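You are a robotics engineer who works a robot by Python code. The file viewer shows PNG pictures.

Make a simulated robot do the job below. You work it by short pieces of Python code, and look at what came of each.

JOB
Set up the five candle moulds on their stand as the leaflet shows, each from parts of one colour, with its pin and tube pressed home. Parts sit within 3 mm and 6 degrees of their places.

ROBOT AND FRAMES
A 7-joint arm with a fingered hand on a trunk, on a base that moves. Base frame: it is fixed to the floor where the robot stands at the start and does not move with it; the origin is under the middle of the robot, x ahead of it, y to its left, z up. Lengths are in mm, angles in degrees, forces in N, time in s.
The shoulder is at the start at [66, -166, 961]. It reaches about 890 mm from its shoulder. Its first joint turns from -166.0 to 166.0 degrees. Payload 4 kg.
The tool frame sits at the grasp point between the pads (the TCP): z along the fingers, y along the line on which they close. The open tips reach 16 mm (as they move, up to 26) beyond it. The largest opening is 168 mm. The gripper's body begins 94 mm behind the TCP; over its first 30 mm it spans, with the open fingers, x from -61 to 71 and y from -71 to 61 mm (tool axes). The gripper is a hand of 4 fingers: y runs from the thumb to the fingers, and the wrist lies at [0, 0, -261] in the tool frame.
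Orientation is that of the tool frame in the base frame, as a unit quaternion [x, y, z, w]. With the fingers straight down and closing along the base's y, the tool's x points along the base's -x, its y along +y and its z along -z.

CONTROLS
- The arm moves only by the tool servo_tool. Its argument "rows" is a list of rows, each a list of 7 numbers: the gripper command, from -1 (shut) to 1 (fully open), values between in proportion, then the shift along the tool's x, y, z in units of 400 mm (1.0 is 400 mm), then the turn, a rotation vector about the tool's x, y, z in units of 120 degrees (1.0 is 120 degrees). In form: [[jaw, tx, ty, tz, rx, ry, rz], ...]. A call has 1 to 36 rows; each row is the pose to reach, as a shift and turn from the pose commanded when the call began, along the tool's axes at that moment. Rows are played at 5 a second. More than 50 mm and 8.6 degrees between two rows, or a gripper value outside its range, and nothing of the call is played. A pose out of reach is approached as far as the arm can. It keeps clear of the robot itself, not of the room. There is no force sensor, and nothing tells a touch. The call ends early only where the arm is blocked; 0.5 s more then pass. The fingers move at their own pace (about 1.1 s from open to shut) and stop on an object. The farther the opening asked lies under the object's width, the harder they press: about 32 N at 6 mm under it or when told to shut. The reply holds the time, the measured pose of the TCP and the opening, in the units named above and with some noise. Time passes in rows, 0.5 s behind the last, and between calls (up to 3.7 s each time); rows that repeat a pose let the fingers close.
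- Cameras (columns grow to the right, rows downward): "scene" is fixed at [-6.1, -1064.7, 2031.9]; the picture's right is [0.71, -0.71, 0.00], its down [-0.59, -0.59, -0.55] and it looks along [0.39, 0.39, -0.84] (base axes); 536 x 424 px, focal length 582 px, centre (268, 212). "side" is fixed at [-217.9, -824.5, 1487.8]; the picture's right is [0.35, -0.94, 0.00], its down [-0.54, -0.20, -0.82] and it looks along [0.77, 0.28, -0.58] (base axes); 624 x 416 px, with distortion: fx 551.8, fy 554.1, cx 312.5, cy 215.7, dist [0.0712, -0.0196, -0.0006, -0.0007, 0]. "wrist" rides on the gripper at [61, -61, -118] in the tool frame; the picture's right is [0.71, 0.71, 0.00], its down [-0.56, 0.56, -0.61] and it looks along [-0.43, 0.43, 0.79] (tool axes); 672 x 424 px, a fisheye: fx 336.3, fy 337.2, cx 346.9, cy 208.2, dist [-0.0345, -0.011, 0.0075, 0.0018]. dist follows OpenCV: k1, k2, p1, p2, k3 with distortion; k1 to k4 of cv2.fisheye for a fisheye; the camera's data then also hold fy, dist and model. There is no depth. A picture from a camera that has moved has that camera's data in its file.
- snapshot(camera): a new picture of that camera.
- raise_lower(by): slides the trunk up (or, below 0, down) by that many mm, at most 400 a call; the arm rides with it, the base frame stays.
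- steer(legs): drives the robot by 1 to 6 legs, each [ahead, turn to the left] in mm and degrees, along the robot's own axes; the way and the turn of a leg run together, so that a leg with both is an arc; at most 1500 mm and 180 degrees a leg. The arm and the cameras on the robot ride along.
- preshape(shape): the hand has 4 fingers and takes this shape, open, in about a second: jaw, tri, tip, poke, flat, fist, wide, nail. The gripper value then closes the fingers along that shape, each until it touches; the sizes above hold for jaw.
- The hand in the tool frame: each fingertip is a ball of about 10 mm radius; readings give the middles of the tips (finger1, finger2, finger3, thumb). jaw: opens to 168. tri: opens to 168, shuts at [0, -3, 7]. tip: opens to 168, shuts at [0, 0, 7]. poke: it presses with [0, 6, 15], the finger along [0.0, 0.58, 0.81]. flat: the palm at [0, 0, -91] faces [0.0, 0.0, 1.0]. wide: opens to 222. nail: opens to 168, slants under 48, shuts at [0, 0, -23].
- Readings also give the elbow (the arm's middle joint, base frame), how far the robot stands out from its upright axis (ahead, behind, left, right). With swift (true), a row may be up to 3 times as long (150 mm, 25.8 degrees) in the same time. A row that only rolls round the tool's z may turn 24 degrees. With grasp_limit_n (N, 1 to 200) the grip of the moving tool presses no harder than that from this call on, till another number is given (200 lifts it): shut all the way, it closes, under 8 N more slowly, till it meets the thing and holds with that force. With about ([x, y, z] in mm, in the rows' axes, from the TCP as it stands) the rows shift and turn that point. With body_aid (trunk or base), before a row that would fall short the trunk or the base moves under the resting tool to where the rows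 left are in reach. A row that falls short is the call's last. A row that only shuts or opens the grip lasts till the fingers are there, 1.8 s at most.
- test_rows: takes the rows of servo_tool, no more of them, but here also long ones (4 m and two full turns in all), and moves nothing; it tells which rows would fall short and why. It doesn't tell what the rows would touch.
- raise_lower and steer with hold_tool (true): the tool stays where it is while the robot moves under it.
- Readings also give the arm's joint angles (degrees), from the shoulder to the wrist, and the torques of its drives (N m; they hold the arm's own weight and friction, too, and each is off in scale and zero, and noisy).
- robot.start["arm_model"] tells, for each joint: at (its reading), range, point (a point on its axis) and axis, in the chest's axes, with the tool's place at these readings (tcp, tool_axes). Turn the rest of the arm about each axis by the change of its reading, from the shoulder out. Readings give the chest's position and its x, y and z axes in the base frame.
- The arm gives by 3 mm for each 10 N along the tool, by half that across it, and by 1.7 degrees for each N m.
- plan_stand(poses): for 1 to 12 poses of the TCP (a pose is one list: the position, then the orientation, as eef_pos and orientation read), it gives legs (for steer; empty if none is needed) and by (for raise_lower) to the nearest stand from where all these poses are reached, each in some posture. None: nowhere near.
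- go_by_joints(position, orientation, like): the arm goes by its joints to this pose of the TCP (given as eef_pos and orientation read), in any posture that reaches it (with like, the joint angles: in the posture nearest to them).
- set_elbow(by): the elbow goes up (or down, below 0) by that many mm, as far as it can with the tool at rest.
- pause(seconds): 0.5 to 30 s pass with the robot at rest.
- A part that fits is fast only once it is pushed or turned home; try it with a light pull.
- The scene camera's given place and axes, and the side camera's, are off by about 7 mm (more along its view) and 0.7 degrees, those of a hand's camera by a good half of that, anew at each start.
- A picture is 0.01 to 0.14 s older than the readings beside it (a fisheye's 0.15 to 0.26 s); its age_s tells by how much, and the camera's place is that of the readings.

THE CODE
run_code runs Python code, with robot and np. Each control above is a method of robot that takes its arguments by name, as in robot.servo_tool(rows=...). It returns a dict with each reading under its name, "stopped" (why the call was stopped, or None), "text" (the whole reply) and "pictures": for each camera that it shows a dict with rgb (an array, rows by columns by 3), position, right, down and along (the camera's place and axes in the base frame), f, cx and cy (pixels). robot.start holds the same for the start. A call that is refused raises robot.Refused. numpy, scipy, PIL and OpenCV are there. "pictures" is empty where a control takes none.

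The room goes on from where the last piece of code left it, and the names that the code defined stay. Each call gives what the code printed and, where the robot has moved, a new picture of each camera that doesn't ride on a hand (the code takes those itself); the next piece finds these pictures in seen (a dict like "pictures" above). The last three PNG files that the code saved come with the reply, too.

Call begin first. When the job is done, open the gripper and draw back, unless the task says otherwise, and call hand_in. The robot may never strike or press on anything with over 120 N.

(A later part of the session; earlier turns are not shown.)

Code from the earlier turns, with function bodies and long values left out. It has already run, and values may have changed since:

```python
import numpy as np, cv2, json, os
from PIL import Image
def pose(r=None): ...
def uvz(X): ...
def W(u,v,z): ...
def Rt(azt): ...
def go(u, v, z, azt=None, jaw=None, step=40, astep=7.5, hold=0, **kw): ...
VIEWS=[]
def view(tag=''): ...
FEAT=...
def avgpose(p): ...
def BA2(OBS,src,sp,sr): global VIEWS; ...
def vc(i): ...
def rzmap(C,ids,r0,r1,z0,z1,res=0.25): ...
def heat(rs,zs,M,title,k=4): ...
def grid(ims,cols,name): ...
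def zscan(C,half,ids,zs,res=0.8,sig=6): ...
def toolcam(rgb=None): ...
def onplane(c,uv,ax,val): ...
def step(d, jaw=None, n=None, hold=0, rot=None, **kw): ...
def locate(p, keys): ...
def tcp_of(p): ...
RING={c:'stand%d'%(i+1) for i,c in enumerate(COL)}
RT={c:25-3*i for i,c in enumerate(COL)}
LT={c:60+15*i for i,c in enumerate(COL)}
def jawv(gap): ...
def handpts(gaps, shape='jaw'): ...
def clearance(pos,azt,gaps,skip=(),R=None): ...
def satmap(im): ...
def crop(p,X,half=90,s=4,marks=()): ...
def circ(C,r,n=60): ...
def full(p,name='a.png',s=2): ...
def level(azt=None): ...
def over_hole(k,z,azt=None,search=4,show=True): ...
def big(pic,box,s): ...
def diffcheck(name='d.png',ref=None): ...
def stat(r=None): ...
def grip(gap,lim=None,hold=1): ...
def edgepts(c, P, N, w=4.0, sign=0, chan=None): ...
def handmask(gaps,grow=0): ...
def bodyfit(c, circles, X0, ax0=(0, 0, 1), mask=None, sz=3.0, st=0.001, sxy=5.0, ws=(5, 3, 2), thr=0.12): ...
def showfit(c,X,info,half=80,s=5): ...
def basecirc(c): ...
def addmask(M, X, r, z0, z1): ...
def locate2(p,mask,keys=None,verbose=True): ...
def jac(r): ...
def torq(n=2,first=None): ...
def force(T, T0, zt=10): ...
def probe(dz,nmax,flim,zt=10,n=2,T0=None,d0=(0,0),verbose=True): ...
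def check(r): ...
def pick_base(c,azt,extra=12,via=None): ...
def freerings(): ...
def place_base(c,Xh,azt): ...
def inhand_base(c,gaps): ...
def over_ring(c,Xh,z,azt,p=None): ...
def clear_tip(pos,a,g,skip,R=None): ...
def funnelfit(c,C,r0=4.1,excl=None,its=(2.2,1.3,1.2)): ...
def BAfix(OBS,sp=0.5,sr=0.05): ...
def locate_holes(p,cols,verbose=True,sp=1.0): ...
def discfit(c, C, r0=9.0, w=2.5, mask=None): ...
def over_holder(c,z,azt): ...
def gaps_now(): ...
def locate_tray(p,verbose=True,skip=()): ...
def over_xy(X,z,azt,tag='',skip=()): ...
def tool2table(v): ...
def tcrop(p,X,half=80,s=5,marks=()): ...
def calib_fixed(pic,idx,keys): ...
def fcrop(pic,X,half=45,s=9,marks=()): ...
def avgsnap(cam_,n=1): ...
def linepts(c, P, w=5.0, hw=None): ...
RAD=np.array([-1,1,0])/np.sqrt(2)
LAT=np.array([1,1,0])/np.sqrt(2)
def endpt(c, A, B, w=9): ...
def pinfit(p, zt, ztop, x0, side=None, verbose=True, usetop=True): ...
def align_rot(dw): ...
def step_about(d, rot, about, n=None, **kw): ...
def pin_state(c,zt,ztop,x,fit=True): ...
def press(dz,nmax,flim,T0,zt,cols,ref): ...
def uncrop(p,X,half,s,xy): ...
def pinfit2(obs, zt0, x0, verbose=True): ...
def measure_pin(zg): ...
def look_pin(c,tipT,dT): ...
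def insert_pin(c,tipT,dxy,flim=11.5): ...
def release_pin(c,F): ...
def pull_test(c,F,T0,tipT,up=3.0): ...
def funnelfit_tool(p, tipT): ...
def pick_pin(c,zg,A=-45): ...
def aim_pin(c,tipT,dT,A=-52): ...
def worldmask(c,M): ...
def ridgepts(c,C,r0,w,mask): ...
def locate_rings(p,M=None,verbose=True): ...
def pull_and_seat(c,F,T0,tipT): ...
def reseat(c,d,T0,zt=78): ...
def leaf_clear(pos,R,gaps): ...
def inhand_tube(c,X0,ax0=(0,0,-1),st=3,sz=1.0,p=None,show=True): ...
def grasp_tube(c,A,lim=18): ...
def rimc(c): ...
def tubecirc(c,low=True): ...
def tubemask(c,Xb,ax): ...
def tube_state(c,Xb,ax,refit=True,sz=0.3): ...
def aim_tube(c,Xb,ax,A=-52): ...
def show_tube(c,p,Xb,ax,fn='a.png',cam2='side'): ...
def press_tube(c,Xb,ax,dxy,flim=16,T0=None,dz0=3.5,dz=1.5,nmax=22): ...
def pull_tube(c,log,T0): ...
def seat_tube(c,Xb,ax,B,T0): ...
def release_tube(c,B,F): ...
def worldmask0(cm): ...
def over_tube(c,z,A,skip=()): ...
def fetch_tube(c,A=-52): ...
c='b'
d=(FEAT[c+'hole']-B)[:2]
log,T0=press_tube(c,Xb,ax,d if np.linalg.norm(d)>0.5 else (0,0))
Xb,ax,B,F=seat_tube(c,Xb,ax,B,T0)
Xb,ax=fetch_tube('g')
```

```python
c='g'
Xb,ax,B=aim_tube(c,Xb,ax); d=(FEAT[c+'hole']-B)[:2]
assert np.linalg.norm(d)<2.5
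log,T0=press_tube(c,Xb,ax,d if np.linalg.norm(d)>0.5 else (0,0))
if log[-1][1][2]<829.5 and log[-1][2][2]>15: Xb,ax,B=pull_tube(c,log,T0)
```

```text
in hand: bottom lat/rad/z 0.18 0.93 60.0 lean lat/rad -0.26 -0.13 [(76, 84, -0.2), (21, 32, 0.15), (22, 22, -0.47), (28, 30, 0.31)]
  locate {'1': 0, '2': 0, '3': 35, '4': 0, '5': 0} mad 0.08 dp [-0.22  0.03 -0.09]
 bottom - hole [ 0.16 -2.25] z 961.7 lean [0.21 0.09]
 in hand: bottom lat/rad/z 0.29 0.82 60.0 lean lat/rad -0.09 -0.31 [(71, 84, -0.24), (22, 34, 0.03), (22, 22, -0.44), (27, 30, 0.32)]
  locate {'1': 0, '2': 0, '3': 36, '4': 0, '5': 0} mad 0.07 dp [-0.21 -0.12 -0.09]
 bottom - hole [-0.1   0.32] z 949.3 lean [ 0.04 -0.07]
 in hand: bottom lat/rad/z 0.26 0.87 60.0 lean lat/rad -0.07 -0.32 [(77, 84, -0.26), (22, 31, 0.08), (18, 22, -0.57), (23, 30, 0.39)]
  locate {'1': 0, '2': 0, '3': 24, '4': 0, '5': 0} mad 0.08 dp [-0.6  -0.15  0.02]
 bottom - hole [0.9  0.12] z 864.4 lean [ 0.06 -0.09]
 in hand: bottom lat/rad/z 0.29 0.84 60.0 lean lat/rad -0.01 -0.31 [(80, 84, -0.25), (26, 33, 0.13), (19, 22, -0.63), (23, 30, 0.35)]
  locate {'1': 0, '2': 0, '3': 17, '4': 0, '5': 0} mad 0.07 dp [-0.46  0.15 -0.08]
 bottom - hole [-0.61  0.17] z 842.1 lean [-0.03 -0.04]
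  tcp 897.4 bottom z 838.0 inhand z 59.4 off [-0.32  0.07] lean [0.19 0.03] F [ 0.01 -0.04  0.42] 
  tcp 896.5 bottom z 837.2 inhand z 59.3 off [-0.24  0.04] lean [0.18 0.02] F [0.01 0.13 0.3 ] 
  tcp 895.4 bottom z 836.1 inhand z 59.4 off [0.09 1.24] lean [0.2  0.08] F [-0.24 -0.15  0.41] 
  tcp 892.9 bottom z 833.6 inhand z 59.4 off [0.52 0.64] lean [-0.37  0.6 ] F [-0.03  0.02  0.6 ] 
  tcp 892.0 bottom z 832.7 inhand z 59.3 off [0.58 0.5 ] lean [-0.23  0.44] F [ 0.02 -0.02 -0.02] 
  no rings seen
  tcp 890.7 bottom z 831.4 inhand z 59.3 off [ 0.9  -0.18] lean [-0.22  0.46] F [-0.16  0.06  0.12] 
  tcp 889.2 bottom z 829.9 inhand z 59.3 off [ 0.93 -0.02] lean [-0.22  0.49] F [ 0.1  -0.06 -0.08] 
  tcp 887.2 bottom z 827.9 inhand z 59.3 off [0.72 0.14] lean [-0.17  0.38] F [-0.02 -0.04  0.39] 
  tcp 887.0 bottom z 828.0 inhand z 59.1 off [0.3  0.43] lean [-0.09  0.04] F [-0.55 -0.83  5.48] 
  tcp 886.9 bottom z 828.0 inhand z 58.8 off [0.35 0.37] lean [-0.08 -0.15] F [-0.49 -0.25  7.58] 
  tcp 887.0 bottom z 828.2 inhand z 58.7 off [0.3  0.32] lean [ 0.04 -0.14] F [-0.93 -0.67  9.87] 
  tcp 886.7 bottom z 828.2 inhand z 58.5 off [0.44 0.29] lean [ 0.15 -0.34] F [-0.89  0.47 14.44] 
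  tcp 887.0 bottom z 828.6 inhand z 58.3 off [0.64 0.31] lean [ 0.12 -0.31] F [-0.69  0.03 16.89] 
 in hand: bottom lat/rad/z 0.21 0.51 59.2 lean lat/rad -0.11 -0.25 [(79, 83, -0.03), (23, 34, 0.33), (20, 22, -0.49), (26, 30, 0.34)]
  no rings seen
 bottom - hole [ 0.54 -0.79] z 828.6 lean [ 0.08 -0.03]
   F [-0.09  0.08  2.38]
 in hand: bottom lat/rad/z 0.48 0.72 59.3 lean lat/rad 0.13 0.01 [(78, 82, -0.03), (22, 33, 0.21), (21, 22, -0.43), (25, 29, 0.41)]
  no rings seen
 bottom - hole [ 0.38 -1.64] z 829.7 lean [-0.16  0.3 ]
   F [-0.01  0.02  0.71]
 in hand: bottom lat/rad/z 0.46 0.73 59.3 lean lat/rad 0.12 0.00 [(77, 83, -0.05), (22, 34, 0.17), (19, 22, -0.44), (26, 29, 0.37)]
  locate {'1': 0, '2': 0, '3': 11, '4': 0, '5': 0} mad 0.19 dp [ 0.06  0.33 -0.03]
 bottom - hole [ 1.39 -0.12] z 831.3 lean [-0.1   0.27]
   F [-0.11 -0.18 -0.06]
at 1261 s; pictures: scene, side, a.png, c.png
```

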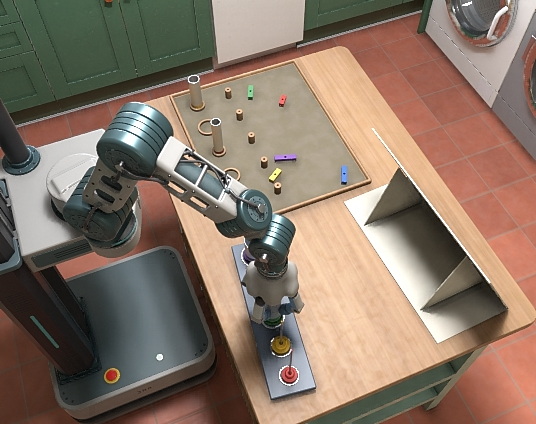

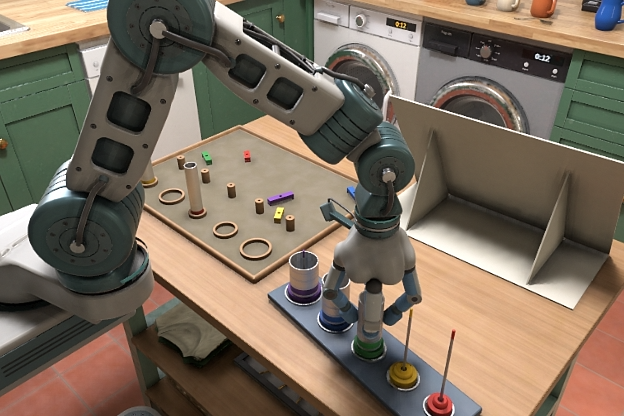

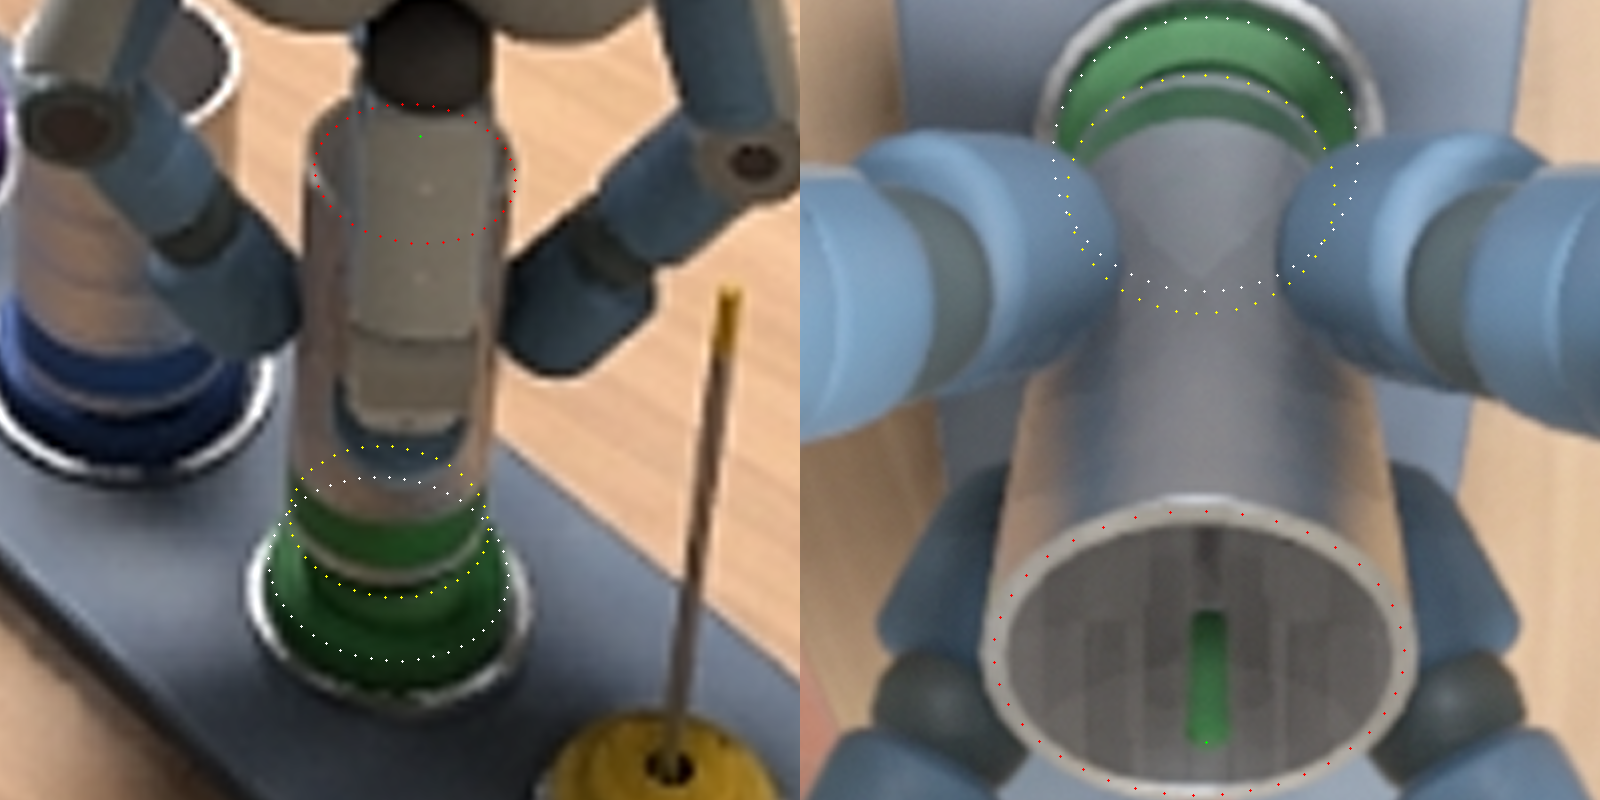

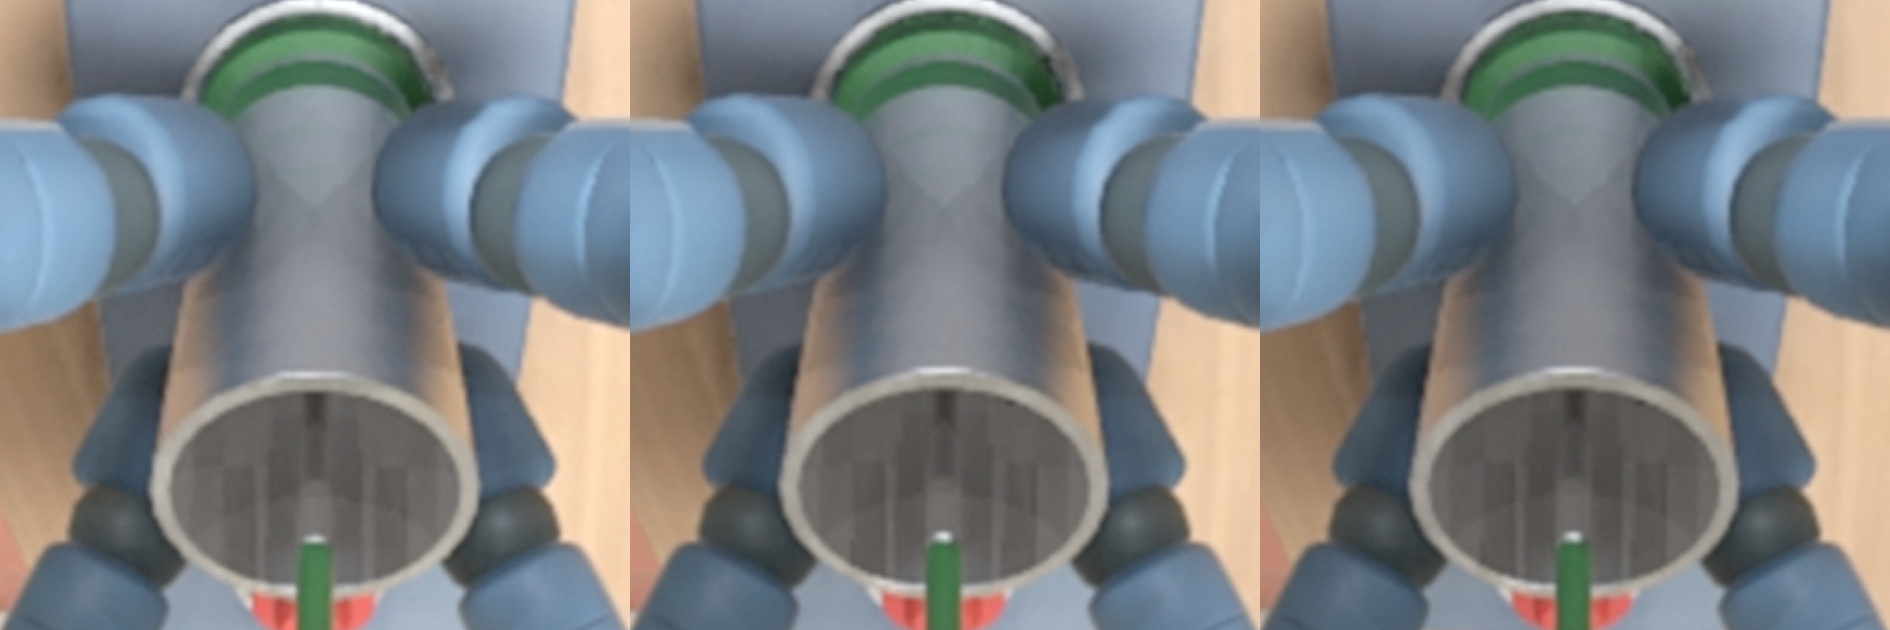

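```python
Xb,ax,B,F=seat_tube(c,Xb,ax,B,T0)
assert np.linalg.norm((B-FEAT[RING[c]])[:2])<1.4 and B[2]<829.3
X,a=release_tube(c,B,F)
Xb,ax=fetch_tube('y')
```

```text
down 4.8 [-0.07 -0.54  3.53]
 in hand: bottom lat/rad/z 0.21 0.57 59.3 lean lat/rad -0.18 -0.22 [(80, 83, -0.07), (27, 35, 0.2), (19, 22, -0.51), (26, 29, 0.37)]
  locate {'1': 0, '2': 0, '3': 14, '4': 0, '5': 0} mad 0.13 dp [-0.17  0.25 -0.  ]
 bottom - hole [-0.28 -1.11] z 828.1 lean [0.08 0.02]
off ring [-0.97 -0.58]
  z 887.7 gap 35.7 tips [[26.2, 0.6, 6.0], [0.3, 26.2, 6.1], [-26.3, 0.2, 5.5], [0.4, -25.6, 6.3]] tq [-10.0, -5.12, 0.04, 0.18] 
  z 886.1 gap 54.8 tips [[35.5, 0.3, 5.4], [0.1, 36.0, 6.3], [-36.9, 0.1, 6.1], [0.4, -36.5, 7.2]] tq [-11.71, -5.89, 0.06, 0.1] 
  locate {'1': 0, '2': 0, '3': 42, '4': 0, '5': 20} mad 0.15 dp [-0.6   0.36  0.41]
placed [ -1.37  -0.26 828.23] lean [ 0.05 -0.06] [(79, 83, -0.03), (28, 31, 0.16), (37, 37, -0.18), (30, 30, 0.28)]
  tray ['gbar', 'rbar', 'rhol'] dp [1.01 0.51 0.17] max res px 0.2
 tube at [670.55 189.17 806.  ] [(58, 63, -0.13), (20, 23, 0.26), (33, 33, 0.26)] tcp [671.95 188.42 954.91] need [ -1.4    0.75 -33.91] rot [ 0.06 -0.32  0.08]
  nothing seen
 tube at [670.3  188.67 806.  ] [(66, 68, -0.11), (18, 21, -0.13), (31, 32, -0.05)] tcp [669.88 189.68 922.12] need [  0.42  -1.01 -46.62] rot [-0.03  0.29 -0.41]
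  tray ['gbar'] dp [-0.24  0.38 -0.5 ] max res px 0.2
 tube at [670.13 189.24 806.  ] [(60, 69, 0.18), (27, 30, -0.34), (29, 32, 0.03)] tcp [670.33 189.01 875.84] need [-0.2   0.23 -0.34] rot [-0.08 -0.3   0.07]
  z 876.6 gap 38.9 tips [[27.0, -0.7, 6.4], [-0.6, 25.3, 6.0], [-25.6, 0.1, 5.4], [-0.6, -27.6, 7.3]] tq [-11.81, -5.71, 0.02, 0.03] 
  z 876.4 gap 29.5 tips [[21.5, -0.3, 5.7], [0.0, 22.1, 5.3], [-23.7, 0.2, 5.7], [-0.4, -22.7, 5.4]] tq [-11.74, -5.76, 0.04, 0.03] 
[ 0.   -0.05 -0.48]
[ 0.06  0.07 -0.27]
[-0.01  0.02 -0.54]
  z 906.4 gap 29.6 tips [[21.5, -0.3, 5.7], [0.0, 22.1, 5.3], [-23.7, 0.2, 5.7], [-0.4, -22.7, 5.4]] tq [-11.1, -6.43, 0.02, 0.11] 
 in hand: bottom lat/rad/z -0.36 1.13 69.2 lean lat/rad 0.36 0.02 [(60, 69, 0.24), (22, 29, -0.27), (24, 26, 0.02), (31, 32, 0.02)]
at 1290 s; pictures: scene, side, b.png, a.png
```

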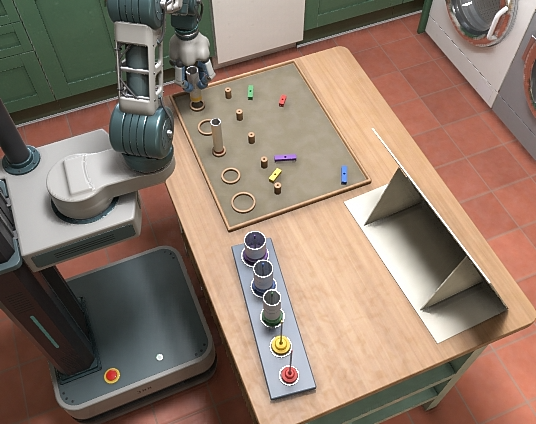

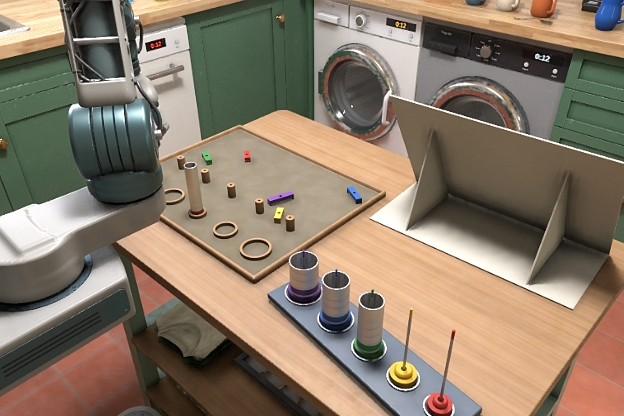

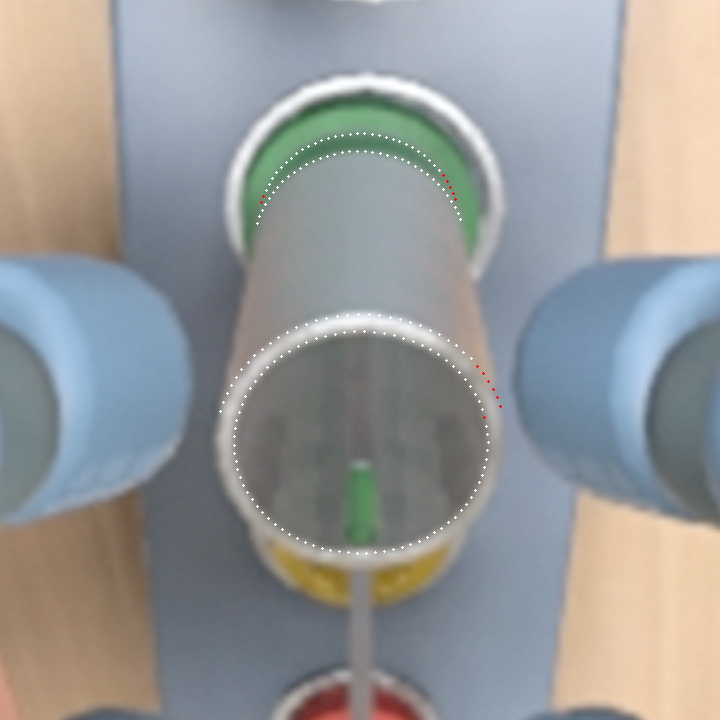

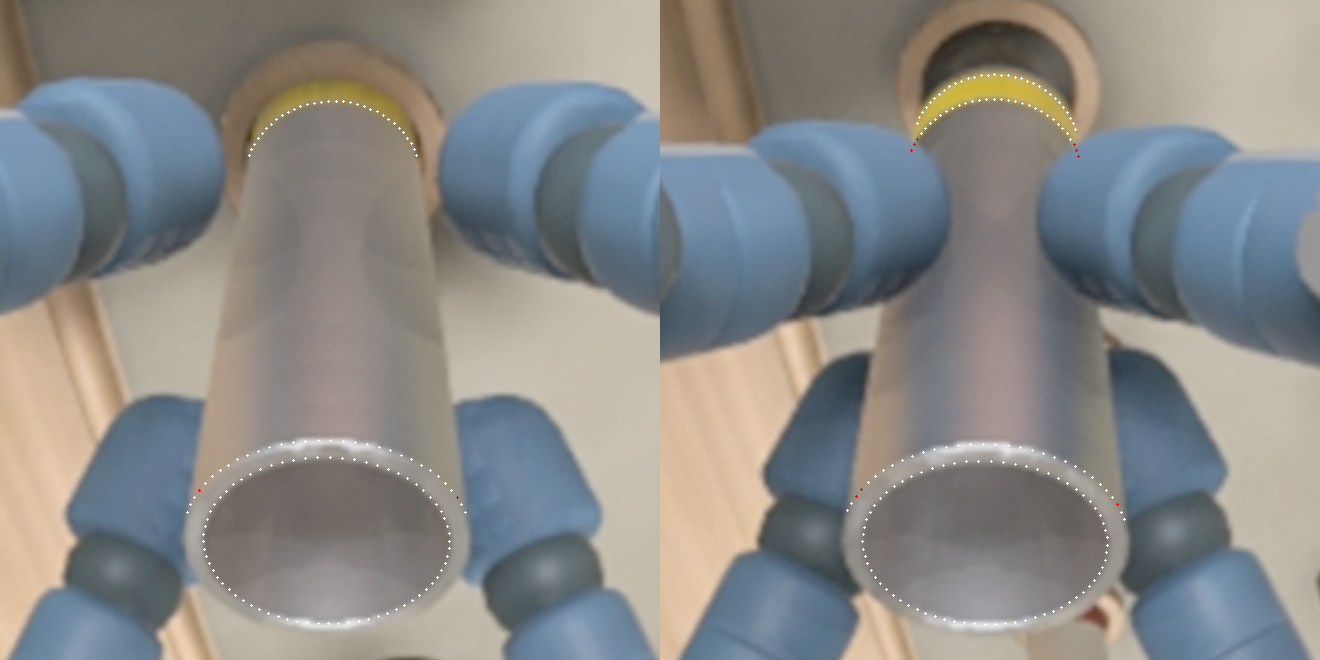

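```python
FEAT['ghole'][:2]=X[:2]
c='y'
Xb,ax,B=aim_tube(c,Xb,ax); d=(FEAT[c+'hole']-B)[:2]
assert np.linalg.norm(d)<2.5
log,T0=press_tube(c,Xb,ax,d if np.linalg.norm(d)>0.5 else (0,0))
if log[-1][1][2]<829.5 and log[-1][2][2]>15: Xb,ax,B=pull_tube(c,log,T0)
```

```text
in hand: bottom lat/rad/z -0.67 0.50 69.2 lean lat/rad -0.25 -0.93 [(57, 69, -0.2), (22, 31, -0.02), (24, 25, 0.02), (32, 32, -0.11)]
  locate {'1': 0, '2': 0, '3': 0, '4': 34, '5': 0} mad 0.18 dp [ 0.01 -0.62 -0.3 ]
 bottom - hole [-0.24 -1.98] z 976.5 lean [ 0.09 -0.76]
 in hand: bottom lat/rad/z -0.76 0.49 69.2 lean lat/rad -0.29 -0.95 [(58, 69, -0.18), (22, 32, -0.08), (23, 25, -0.04), (33, 33, 0.04)]
  locate {'1': 0, '2': 0, '3': 0, '4': 34, '5': 0} mad 0.07 dp [-1.02  0.65 -0.13]
 bottom - hole [-0.23 -0.13] z 963.1 lean [ 0.29 -0.29]
 in hand: bottom lat/rad/z 0.08 1.20 69.2 lean lat/rad 0.45 -0.53 [(64, 69, -0.17), (21, 32, -0.06), (14, 25, -0.77), (27, 33, 0.33)]
  locate {'1': 0, '2': 0, '3': 0, '4': 27, '5': 0} mad 0.05 dp [-0.22  0.01 -0.17]
 bottom - hole [ 1.21 -0.09] z 865.6 lean [-0.75  0.38]
 in hand: bottom lat/rad/z 0.02 1.10 69.2 lean lat/rad 0.41 -0.58 [(68, 69, -0.17), (19, 31, -0.06), (13, 25, -0.79), (17, 25, 0.47)]
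  locate {'1': 0, '2': 0, '3': 0, '4': 20, '5': 0} mad 0.10 dp [-0.18 -0.12  0.09]
 bottom - hole [-0.18  0.33] z 843.9 lean [-0.31  0.12]
  tcp 906.8 bottom z 838.3 inhand z 68.5 off [0.22 0.07] lean [-0.34 -0.14] F [-0.   -0.1  -0.09] 
  tcp 906.5 bottom z 837.9 inhand z 68.6 off [0.34 0.49] lean [-0.32 -0.16] F [-0.03  0.02 -0.34] 
  tcp 903.7 bottom z 834.9 inhand z 68.8 off [ 0.58 -0.97] lean [-0.35  0.69] F [ 0.01 -0.05 -0.22] 
  tcp 902.3 bottom z 833.5 inhand z 68.8 off [ 0.74 -0.34] lean [0.05 0.21] F [-0.04 -0.09 -0.3 ] 
  tcp 900.9 bottom z 832.1 inhand z 68.7 off [0.67 0.15] lean [-0.01  0.16] F [-0.   -0.1  -0.07] 
  tcp 900.9 bottom z 832.2 inhand z 68.8 off [ 1.27 -0.9 ] lean [-0.06  0.2 ] F [-0.07 -0.1   0.04] 
  tcp 898.6 bottom z 829.9 inhand z 68.7 off [ 0.58 -0.53] lean [-0.13  0.17] F [ 0.09 -0.02 -0.28] 
  tcp 896.3 bottom z 827.6 inhand z 68.8 off [ 1.08 -0.01] lean [0.15 0.17] F [-0.15 -0.02  0.41] 
  tcp 895.8 bottom z 827.3 inhand z 68.4 off [1.18 0.1 ] lean [-0.13 -0.21] F [-0.05 -0.08  2.84] 
  tcp 895.2 bottom z 827.1 inhand z 68.1 off [0.58 0.43] lean [-0.27 -0.11] F [ 0.29 -0.33  7.75] 
  tcp 895.0 bottom z 827.1 inhand z 67.9 off [0.81 0.64] lean [-0.11 -0.26] F [-0.14  0.08  9.37] 
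  tcp 894.9 bottom z 827.0 inhand z 67.8 off [0.77 0.42] lean [-0.1  -0.24] F [-0.52  0.08 11.56] 
  tcp 895.3 bottom z 827.9 inhand z 67.4 off [ 0.86 -0.15] lean [-0.04 -0.4 ] F [-0.71  0.34 15.63] 
  tcp 895.7 bottom z 828.5 inhand z 67.3 off [ 1.03 -0.01] lean [-0.15 -0.28] F [-0.48 -0.21 17.88] 
 in hand: bottom lat/rad/z -0.09 0.46 68.1 lean lat/rad 0.13 -0.84 [(66, 67, -0.01), (22, 31, 0.19), (24, 25, -0.4), (1, 25, 1.13)]
  locate {'1': 0, '2': 0, '3': 0, '4': 14, '5': 0} mad 0.11 dp [-0.14 -0.13  0.04]
 bottom - hole [ 0.95 -0.14] z 829.0 lean [-0.05 -0.18]
   F [-0.15 -0.16  3.85]
 in hand: bottom lat/rad/z -0.04 0.87 68.4 lean lat/rad 0.11 -0.43 [(62, 68, 0.02), (24, 32, 0.09), (24, 25, -0.43), (4, 25, 1.03)]
  locate {'1': 0, '2': 0, '3': 0, '4': 15, '5': 0} mad 0.09 dp [0.18 0.01 0.07]
 bottom - hole [ 0.51 -0.05] z 828.7 lean [0.01 0.22]
   F [ 0.34 -0.38  0.75]
 in hand: bottom lat/rad/z -0.50 0.53 68.4 lean lat/rad -0.36 -0.62 [(62, 67, 0.01), (22, 31, 0.17), (24, 25, -0.29), (0, 23, 1.31)]
  locate {'1': 0, '2': 0, '3': 0, '4': 9, '5': 0} mad 0.41 dp [-0.01 -0.76  0.18]
 bottom - hole [ 1.03 -0.94] z 830.0 lean [ 0.46 -0.07]
   F [-0.04 -0.16 -0.33]
at 1328 s; pictures: scene, side, a.png, c.png
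```

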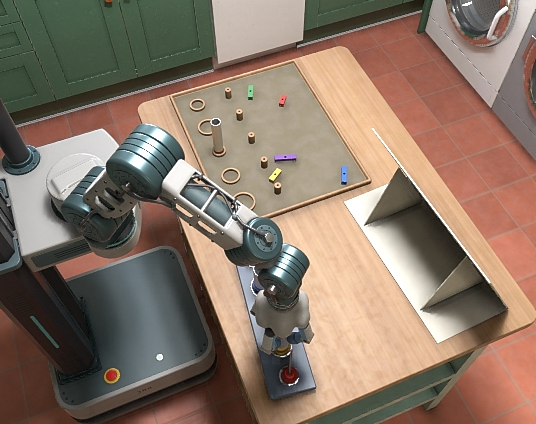

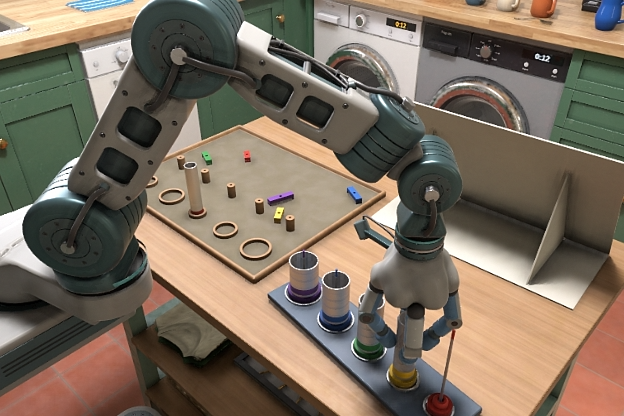

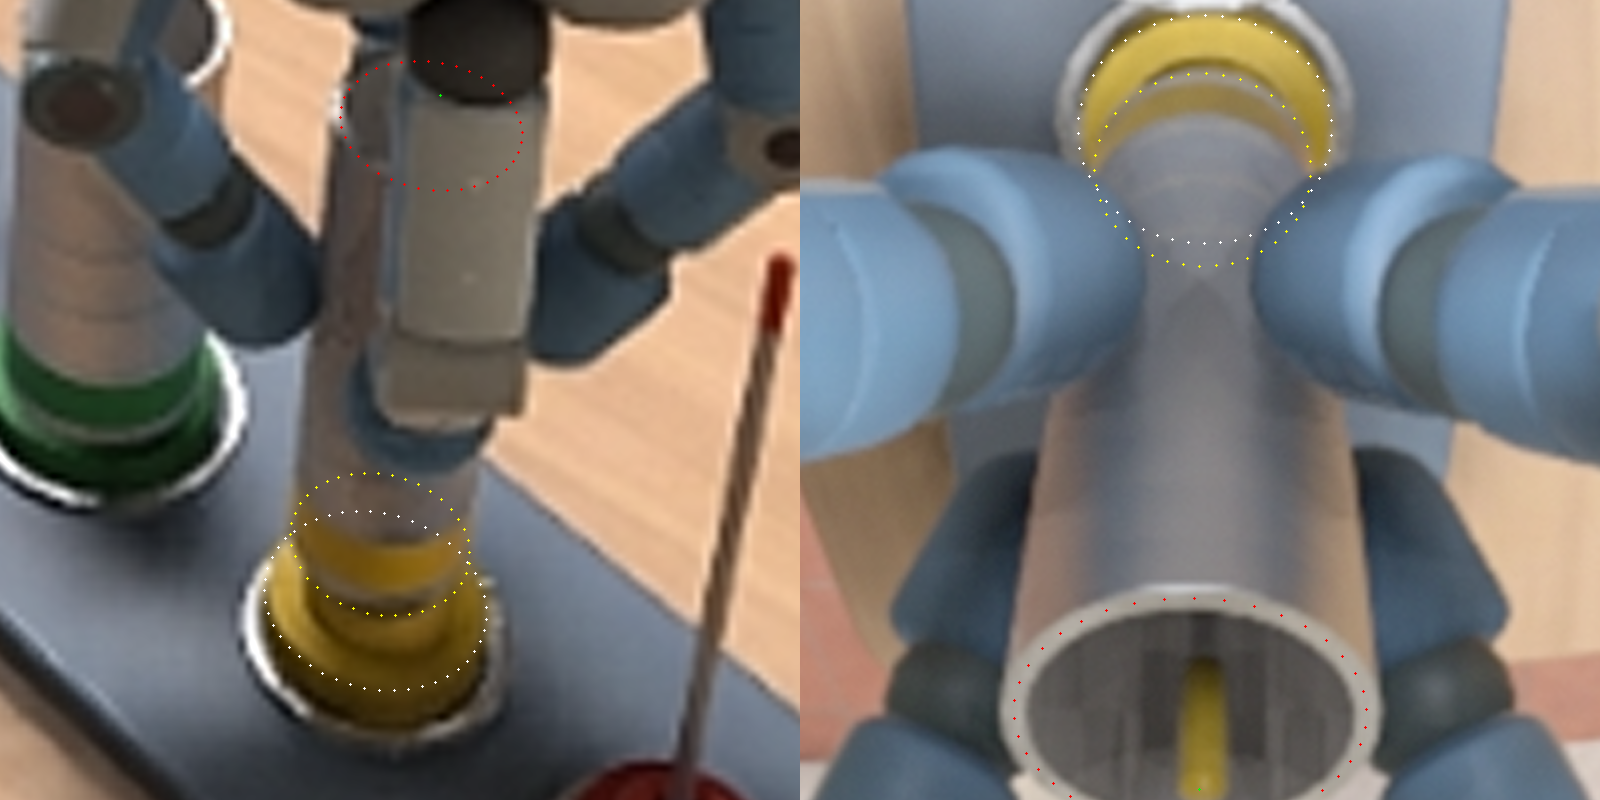

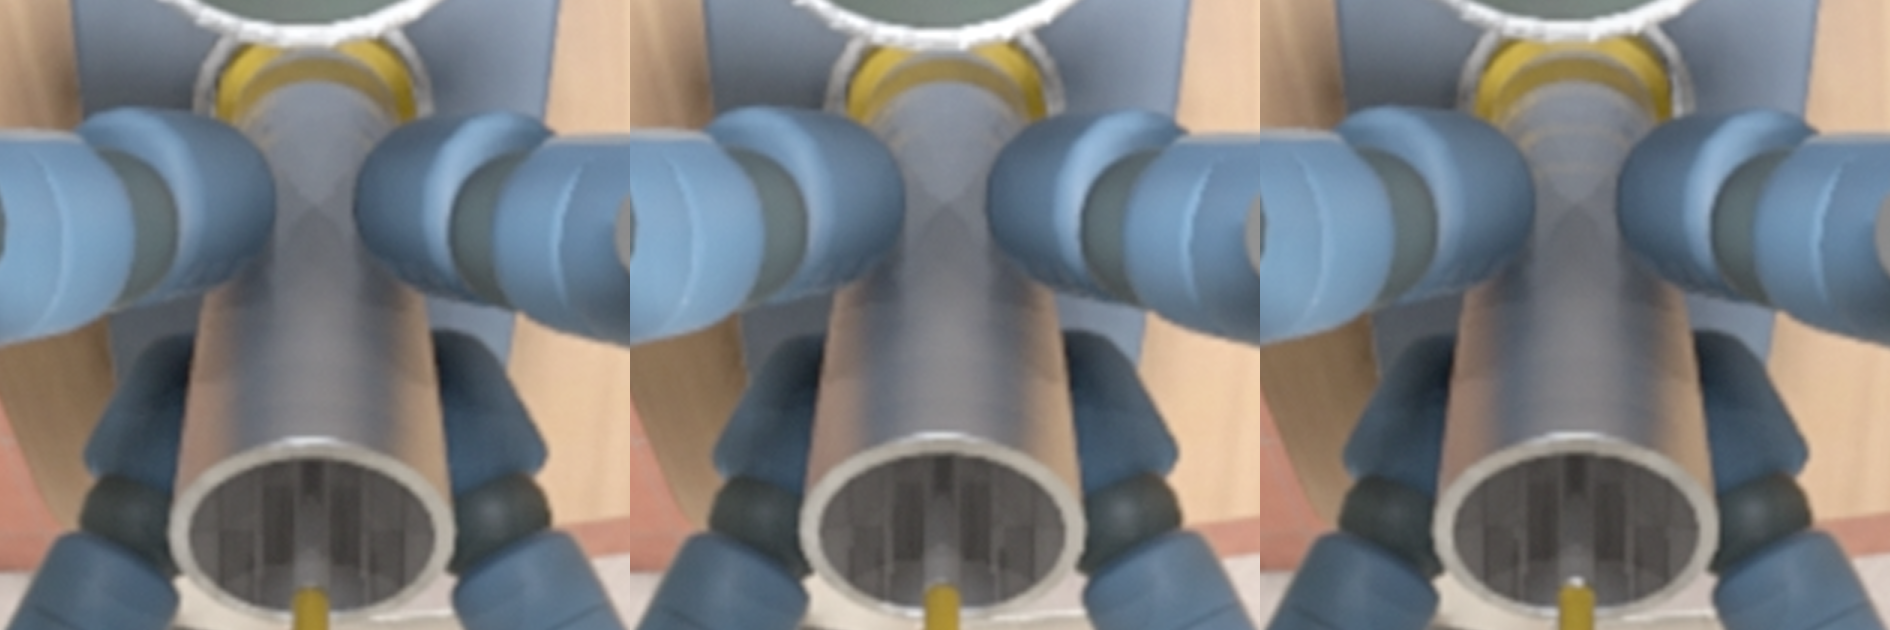

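```python
p0=VIEWS[-3]; step([0,0,2.6]); p,Xb,ax,B,Rw=tube_state(c,Xb,ax,sz=3)
grid([tcrop(x,Xb+ax*LT[c]*0.7,125,3) for x in (p0,p)],2,'c.png')
```

```text
in hand: bottom lat/rad/z -0.82 0.33 68.4 lean lat/rad -0.53 -0.81 [(62, 66, 0.01), (24, 33, -0.01), (25, 25, -0.35), (0, 24, 1.19)]
  locate {'1': 0, '2': 0, '3': 0, '4': 17, '5': 0} mad 0.08 dp [0.46 0.12 0.04]
 bottom - hole [0.44 1.01] z 833.3 lean [ 0.62 -0.3 ]
at 1329 s; pictures: scene, side, c.png
```

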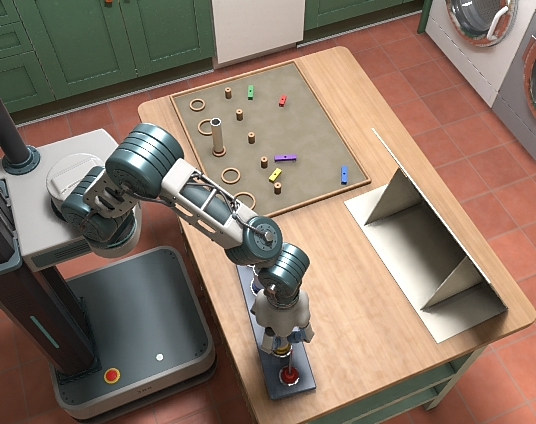

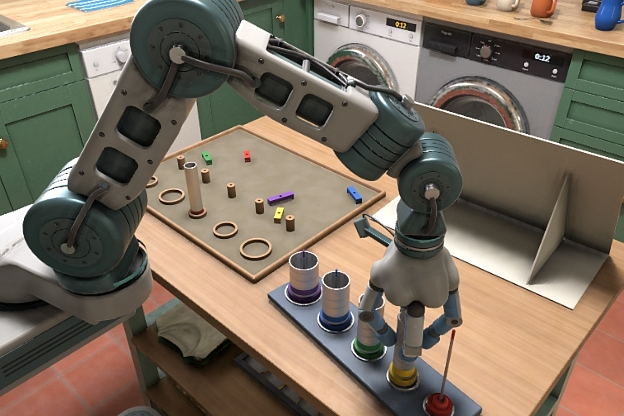

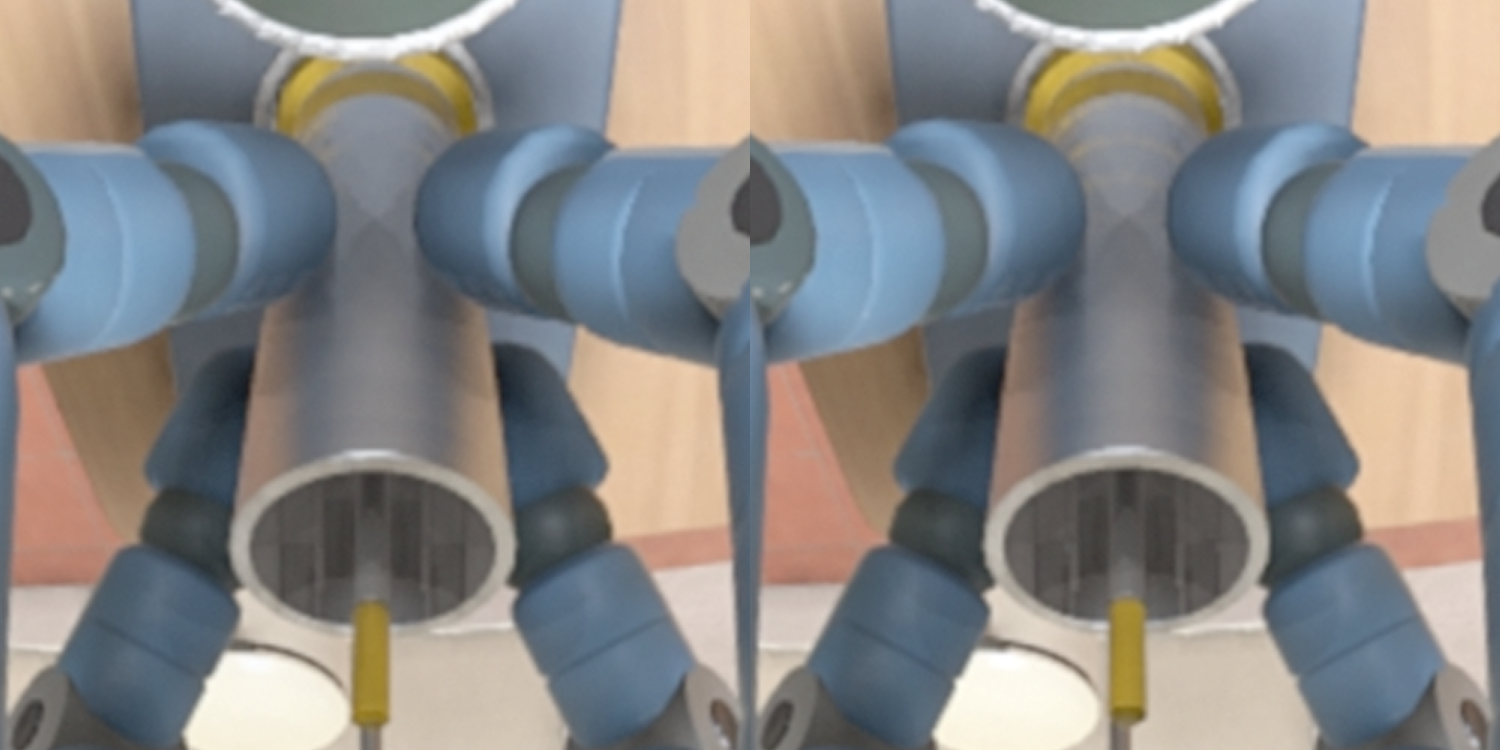

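```python
Bm=np.array([*(FEAT[RING[c]][:2]+[0.5,1.4]),833])
Xb,ax,B,F=seat_tube(c,Xb,ax,Bm,T0)
p,Xb,ax,B2,Rw=tube_state(c,Xb,ax,sz=3); B=(B+B2)/2; print(B-FEAT[RING[c]])
if np.linalg.norm((B-FEAT[RING[c]])[:2])<1.4 and B[2]<829.3:
    X,a=release_tube(c,B,F)
```

```text
down 7.2 [-0.82 -0.62  5.12]
 in hand: bottom lat/rad/z -0.28 0.44 68.3 lean lat/rad 0.00 -0.86 [(66, 67, -0.11), (24, 32, 0.04), (24, 25, -0.35), (0, 25, 1.3)]
  locate {'1': 0, '2': 0, '3': 0, '4': 15, '5': 0} mad 0.43 dp [0.21 0.17 0.12]
 bottom - hole [-0.07 -0.43] z 828.1 lean [ 0.09 -0.09]
off ring [-0.08  0.78]
 in hand: bottom lat/rad/z -0.33 0.41 68.2 lean lat/rad -0.02 -0.86 [(66, 66, -0.09), (22, 31, 0.08), (25, 25, -0.36), (0, 25, 1.23)]
  locate {'1': 0, '2': 0, '3': 0, '4': 15, '5': 0} mad 0.26 dp [0.15 0.09 0.12]
 bottom - hole [-0.13 -0.45] z 828.2 lean [ 0.12 -0.09]
[-0.11  0.77  8.16]
  z 896.5 gap 28.9 tips [[21.4, 0.1, 5.5], [-0.7, 23.9, 5.9], [-23.7, 0.1, 7.2], [0.3, -22.8, 6.0]] tq [-11.63, -5.49, 0.0, 0.07] 
  z 895.6 gap 49.2 tips [[33.2, 1.5, 5.5], [-0.6, 33.9, 5.6], [-34.5, -0.2, 7.3], [0.2, -32.3, 5.6]] tq [-13.52, -6.2, 0.07, 0.09] 
  locate {'1': 0, '2': 0, '3': 0, '4': 28, '5': 0} mad 0.06 dp [-0.51  0.29 -0.12]
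placed [ -0.73   0.17 828.05] lean [ 0.03 -0.07] [(68, 69, -0.02), (23, 28, 0.12), (32, 32, -0.22), (10, 13, 0.72)]
at 1341 s; pictures: scene, side, b.png
```

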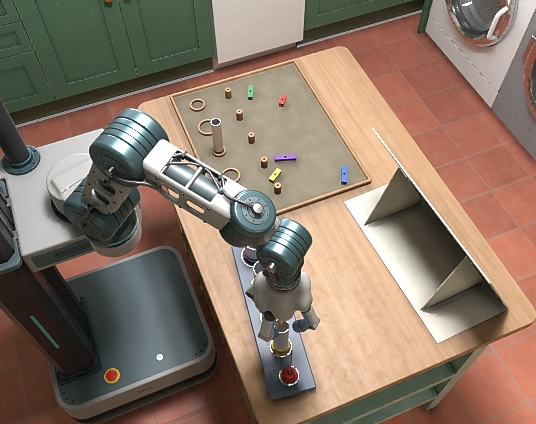

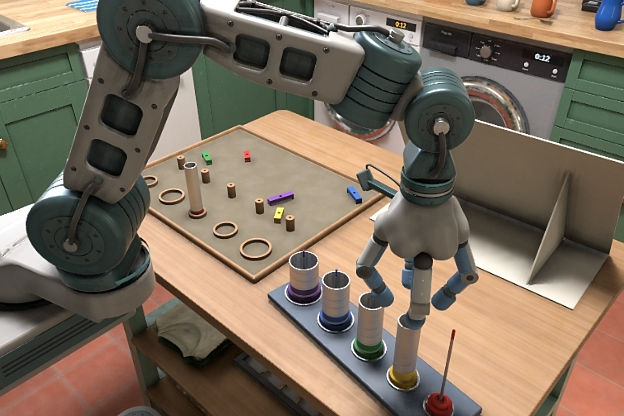

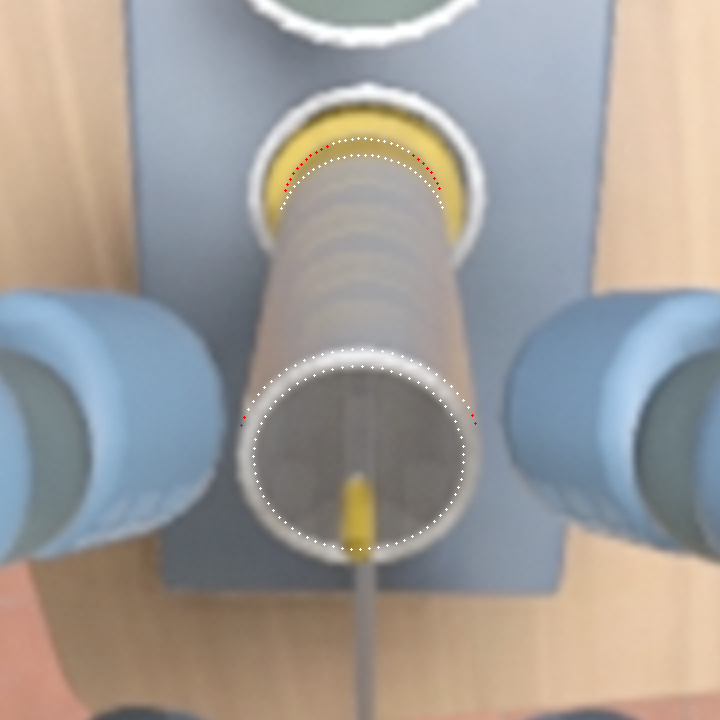

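```python
FEAT['yhole'][:2]=X[:2]
Xb,ax=fetch_tube('r')
Hh=FEAT['rhole']
for A in (38,-52,128): print(A,clearance([Hh[0],Hh[1],908],A,(42,42),['rpinS','rbase']), robot.plan_stand(poses=[list(W(Hh[0],Hh[1],1074))+list(Rt(A).as_quat())])['text'][:200])
```

```text
tray ['phol'] dp [ 0.12  0.45 -0.08] max res px 0.2
 tube at [670.16   5.13 806.  ] [(46, 46, -0.03), (16, 19, 0.45), (26, 26, -0.16)] tcp [672.17   5.32 972.87] need [ -2.01  -0.18 -36.87] rot [-0.16 -0.    0.1 ]
  tray ['phol'] dp [ 0.15  0.24 -0.03] max res px 0.1
 tube at [670.18   5.39 806.  ] [(46, 53, 0.28), (17, 20, 0.18), (26, 26, -0.21)] tcp [668.78   5.68 935.8 ] need [  1.41  -0.29 -48.3 ] rot [-0.18 -0.01  0.12]
  nothing seen
 tube at [670.52   3.79 806.01] [(30, 54, 0.17), (17, 25, 0.15), (22, 26, -0.5)] tcp [671.01   4.95 887.59] need [-0.5  -1.16 -0.09] rot [-0.17  0.04  0.06]
  z 886.8 gap 32.6 tips [[25.5, -0.5, 6.9], [0.6, 26.2, 6.5], [-25.2, -0.4, 6.1], [-0.9, -25.9, 7.3]] tq [-7.65, -5.36, 0.02, 0.02] 
  z 886.7 gap 22.8 tips [[18.5, 0.0, 6.0], [0.8, 19.6, 6.2], [-19.5, 0.5, 6.3], [-0.1, -18.8, 6.2]] tq [-7.71, -5.29, 0.02, 0.01] 
[ 0.08 -0.05  0.07]
[-0.01  0.07 -1.1 ]
[ 0.07  0.07 -0.25]
  z 919.5 gap 22.1 tips [[18.5, 0.0, 6.0], [0.8, 19.6, 6.2], [-19.5, 0.5, 6.3], [-0.1, -18.8, 6.2]] tq [-6.62, -6.27, 0.03, 0.09] 
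 in hand: bottom lat/rad/z -0.03 0.09 80.6 lean lat/rad 0.07 -0.88 [(25, 35, 0.06), (16, 19, -0.11), (22, 24, -0.41), (26, 27, 0.28)]
38 (18.3, 'ytubeS') legs: [[0.0, -90.0], [150.0, 0.0], [0.0, 90.0]]
by: 0.0
-52 (18.3, 'ytubeS') legs: [[0.0, -90.0], [150.0, 0.0], [0.0, 90.0]]
by: 0.0
128 (18.3, 'ytubeS') legs: [[0.0, -90.0], [150.0, 0.0], [0.0, 90.0]]
by: 0.0
at 1358 s; pictures: scene, side, a.png
```

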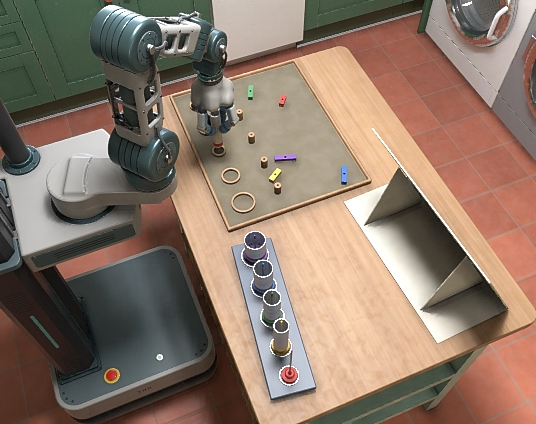

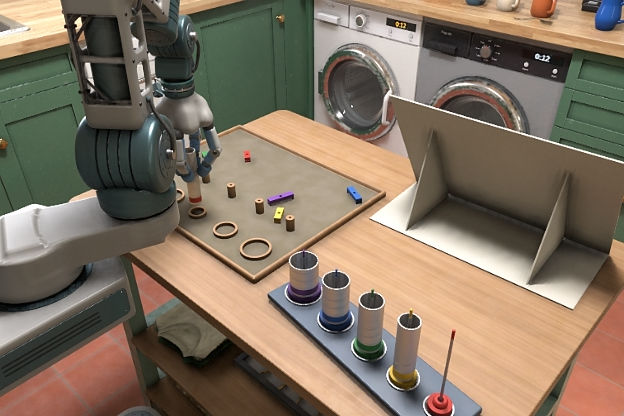

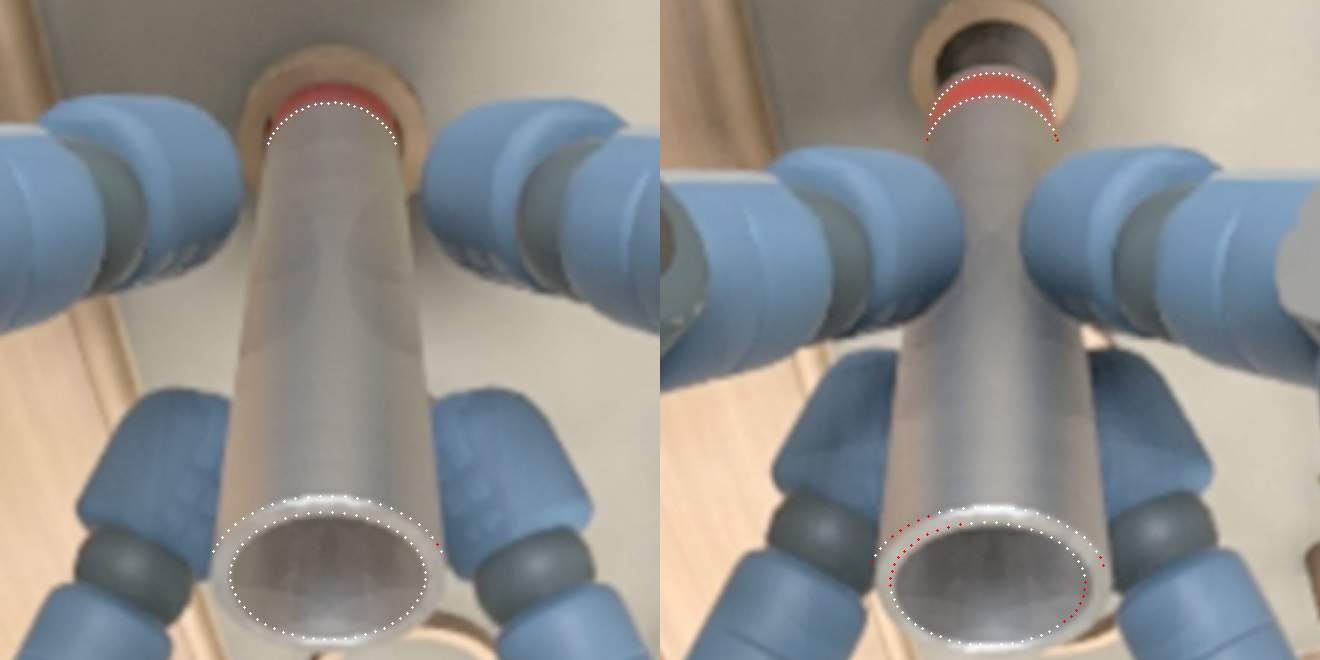

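```python
def inhand_tube(c,X0,ax0=(0,0,-1),st=3,sz=1.0,p=None,show=True):
    p=p or view('held'); tc=toolcam(p['rgb']); M=handmask(gaps_now(),1)
    Xb,ax,info=bodyfit(tc,tubecirc(c),X0,ax0,M,st=st,sz=sz*0.1,ws=(7,5,4,3,2))
    print(' in hand: bottom lat/rad/z %.2f %.2f %.1f'%(Xb@LAT,Xb@RAD,Xb[2]),'lean lat/rad %.2f %.2f'%(np.degrees(-ax@LAT),np.degrees(-ax@RAD)),info['n'])
    return Xb,ax,(showfit(tc,Xb+ax*LT[c]*0.6,info,110,3) if show else None)
c='r'; t=uvz(pose()[0]); check(step([0,0,1064-t[2]],n=6)); check(go(730,-420,1064,-20)); check(go(720,-480,1064,38))
Xb,ax,im=inhand_tube('r',Xb,ax,sz=3); Image.fromarray(im).save('a.png')
```

```text
in hand: bottom lat/rad/z -0.75 -0.10 79.1 lean lat/rad -1.02 -0.28 [(48, 54, 0.21), (17, 22, -0.54), (20, 23, 0.09), (23, 27, -0.01)]
at 1365 s; pictures: scene, side, a.png
```

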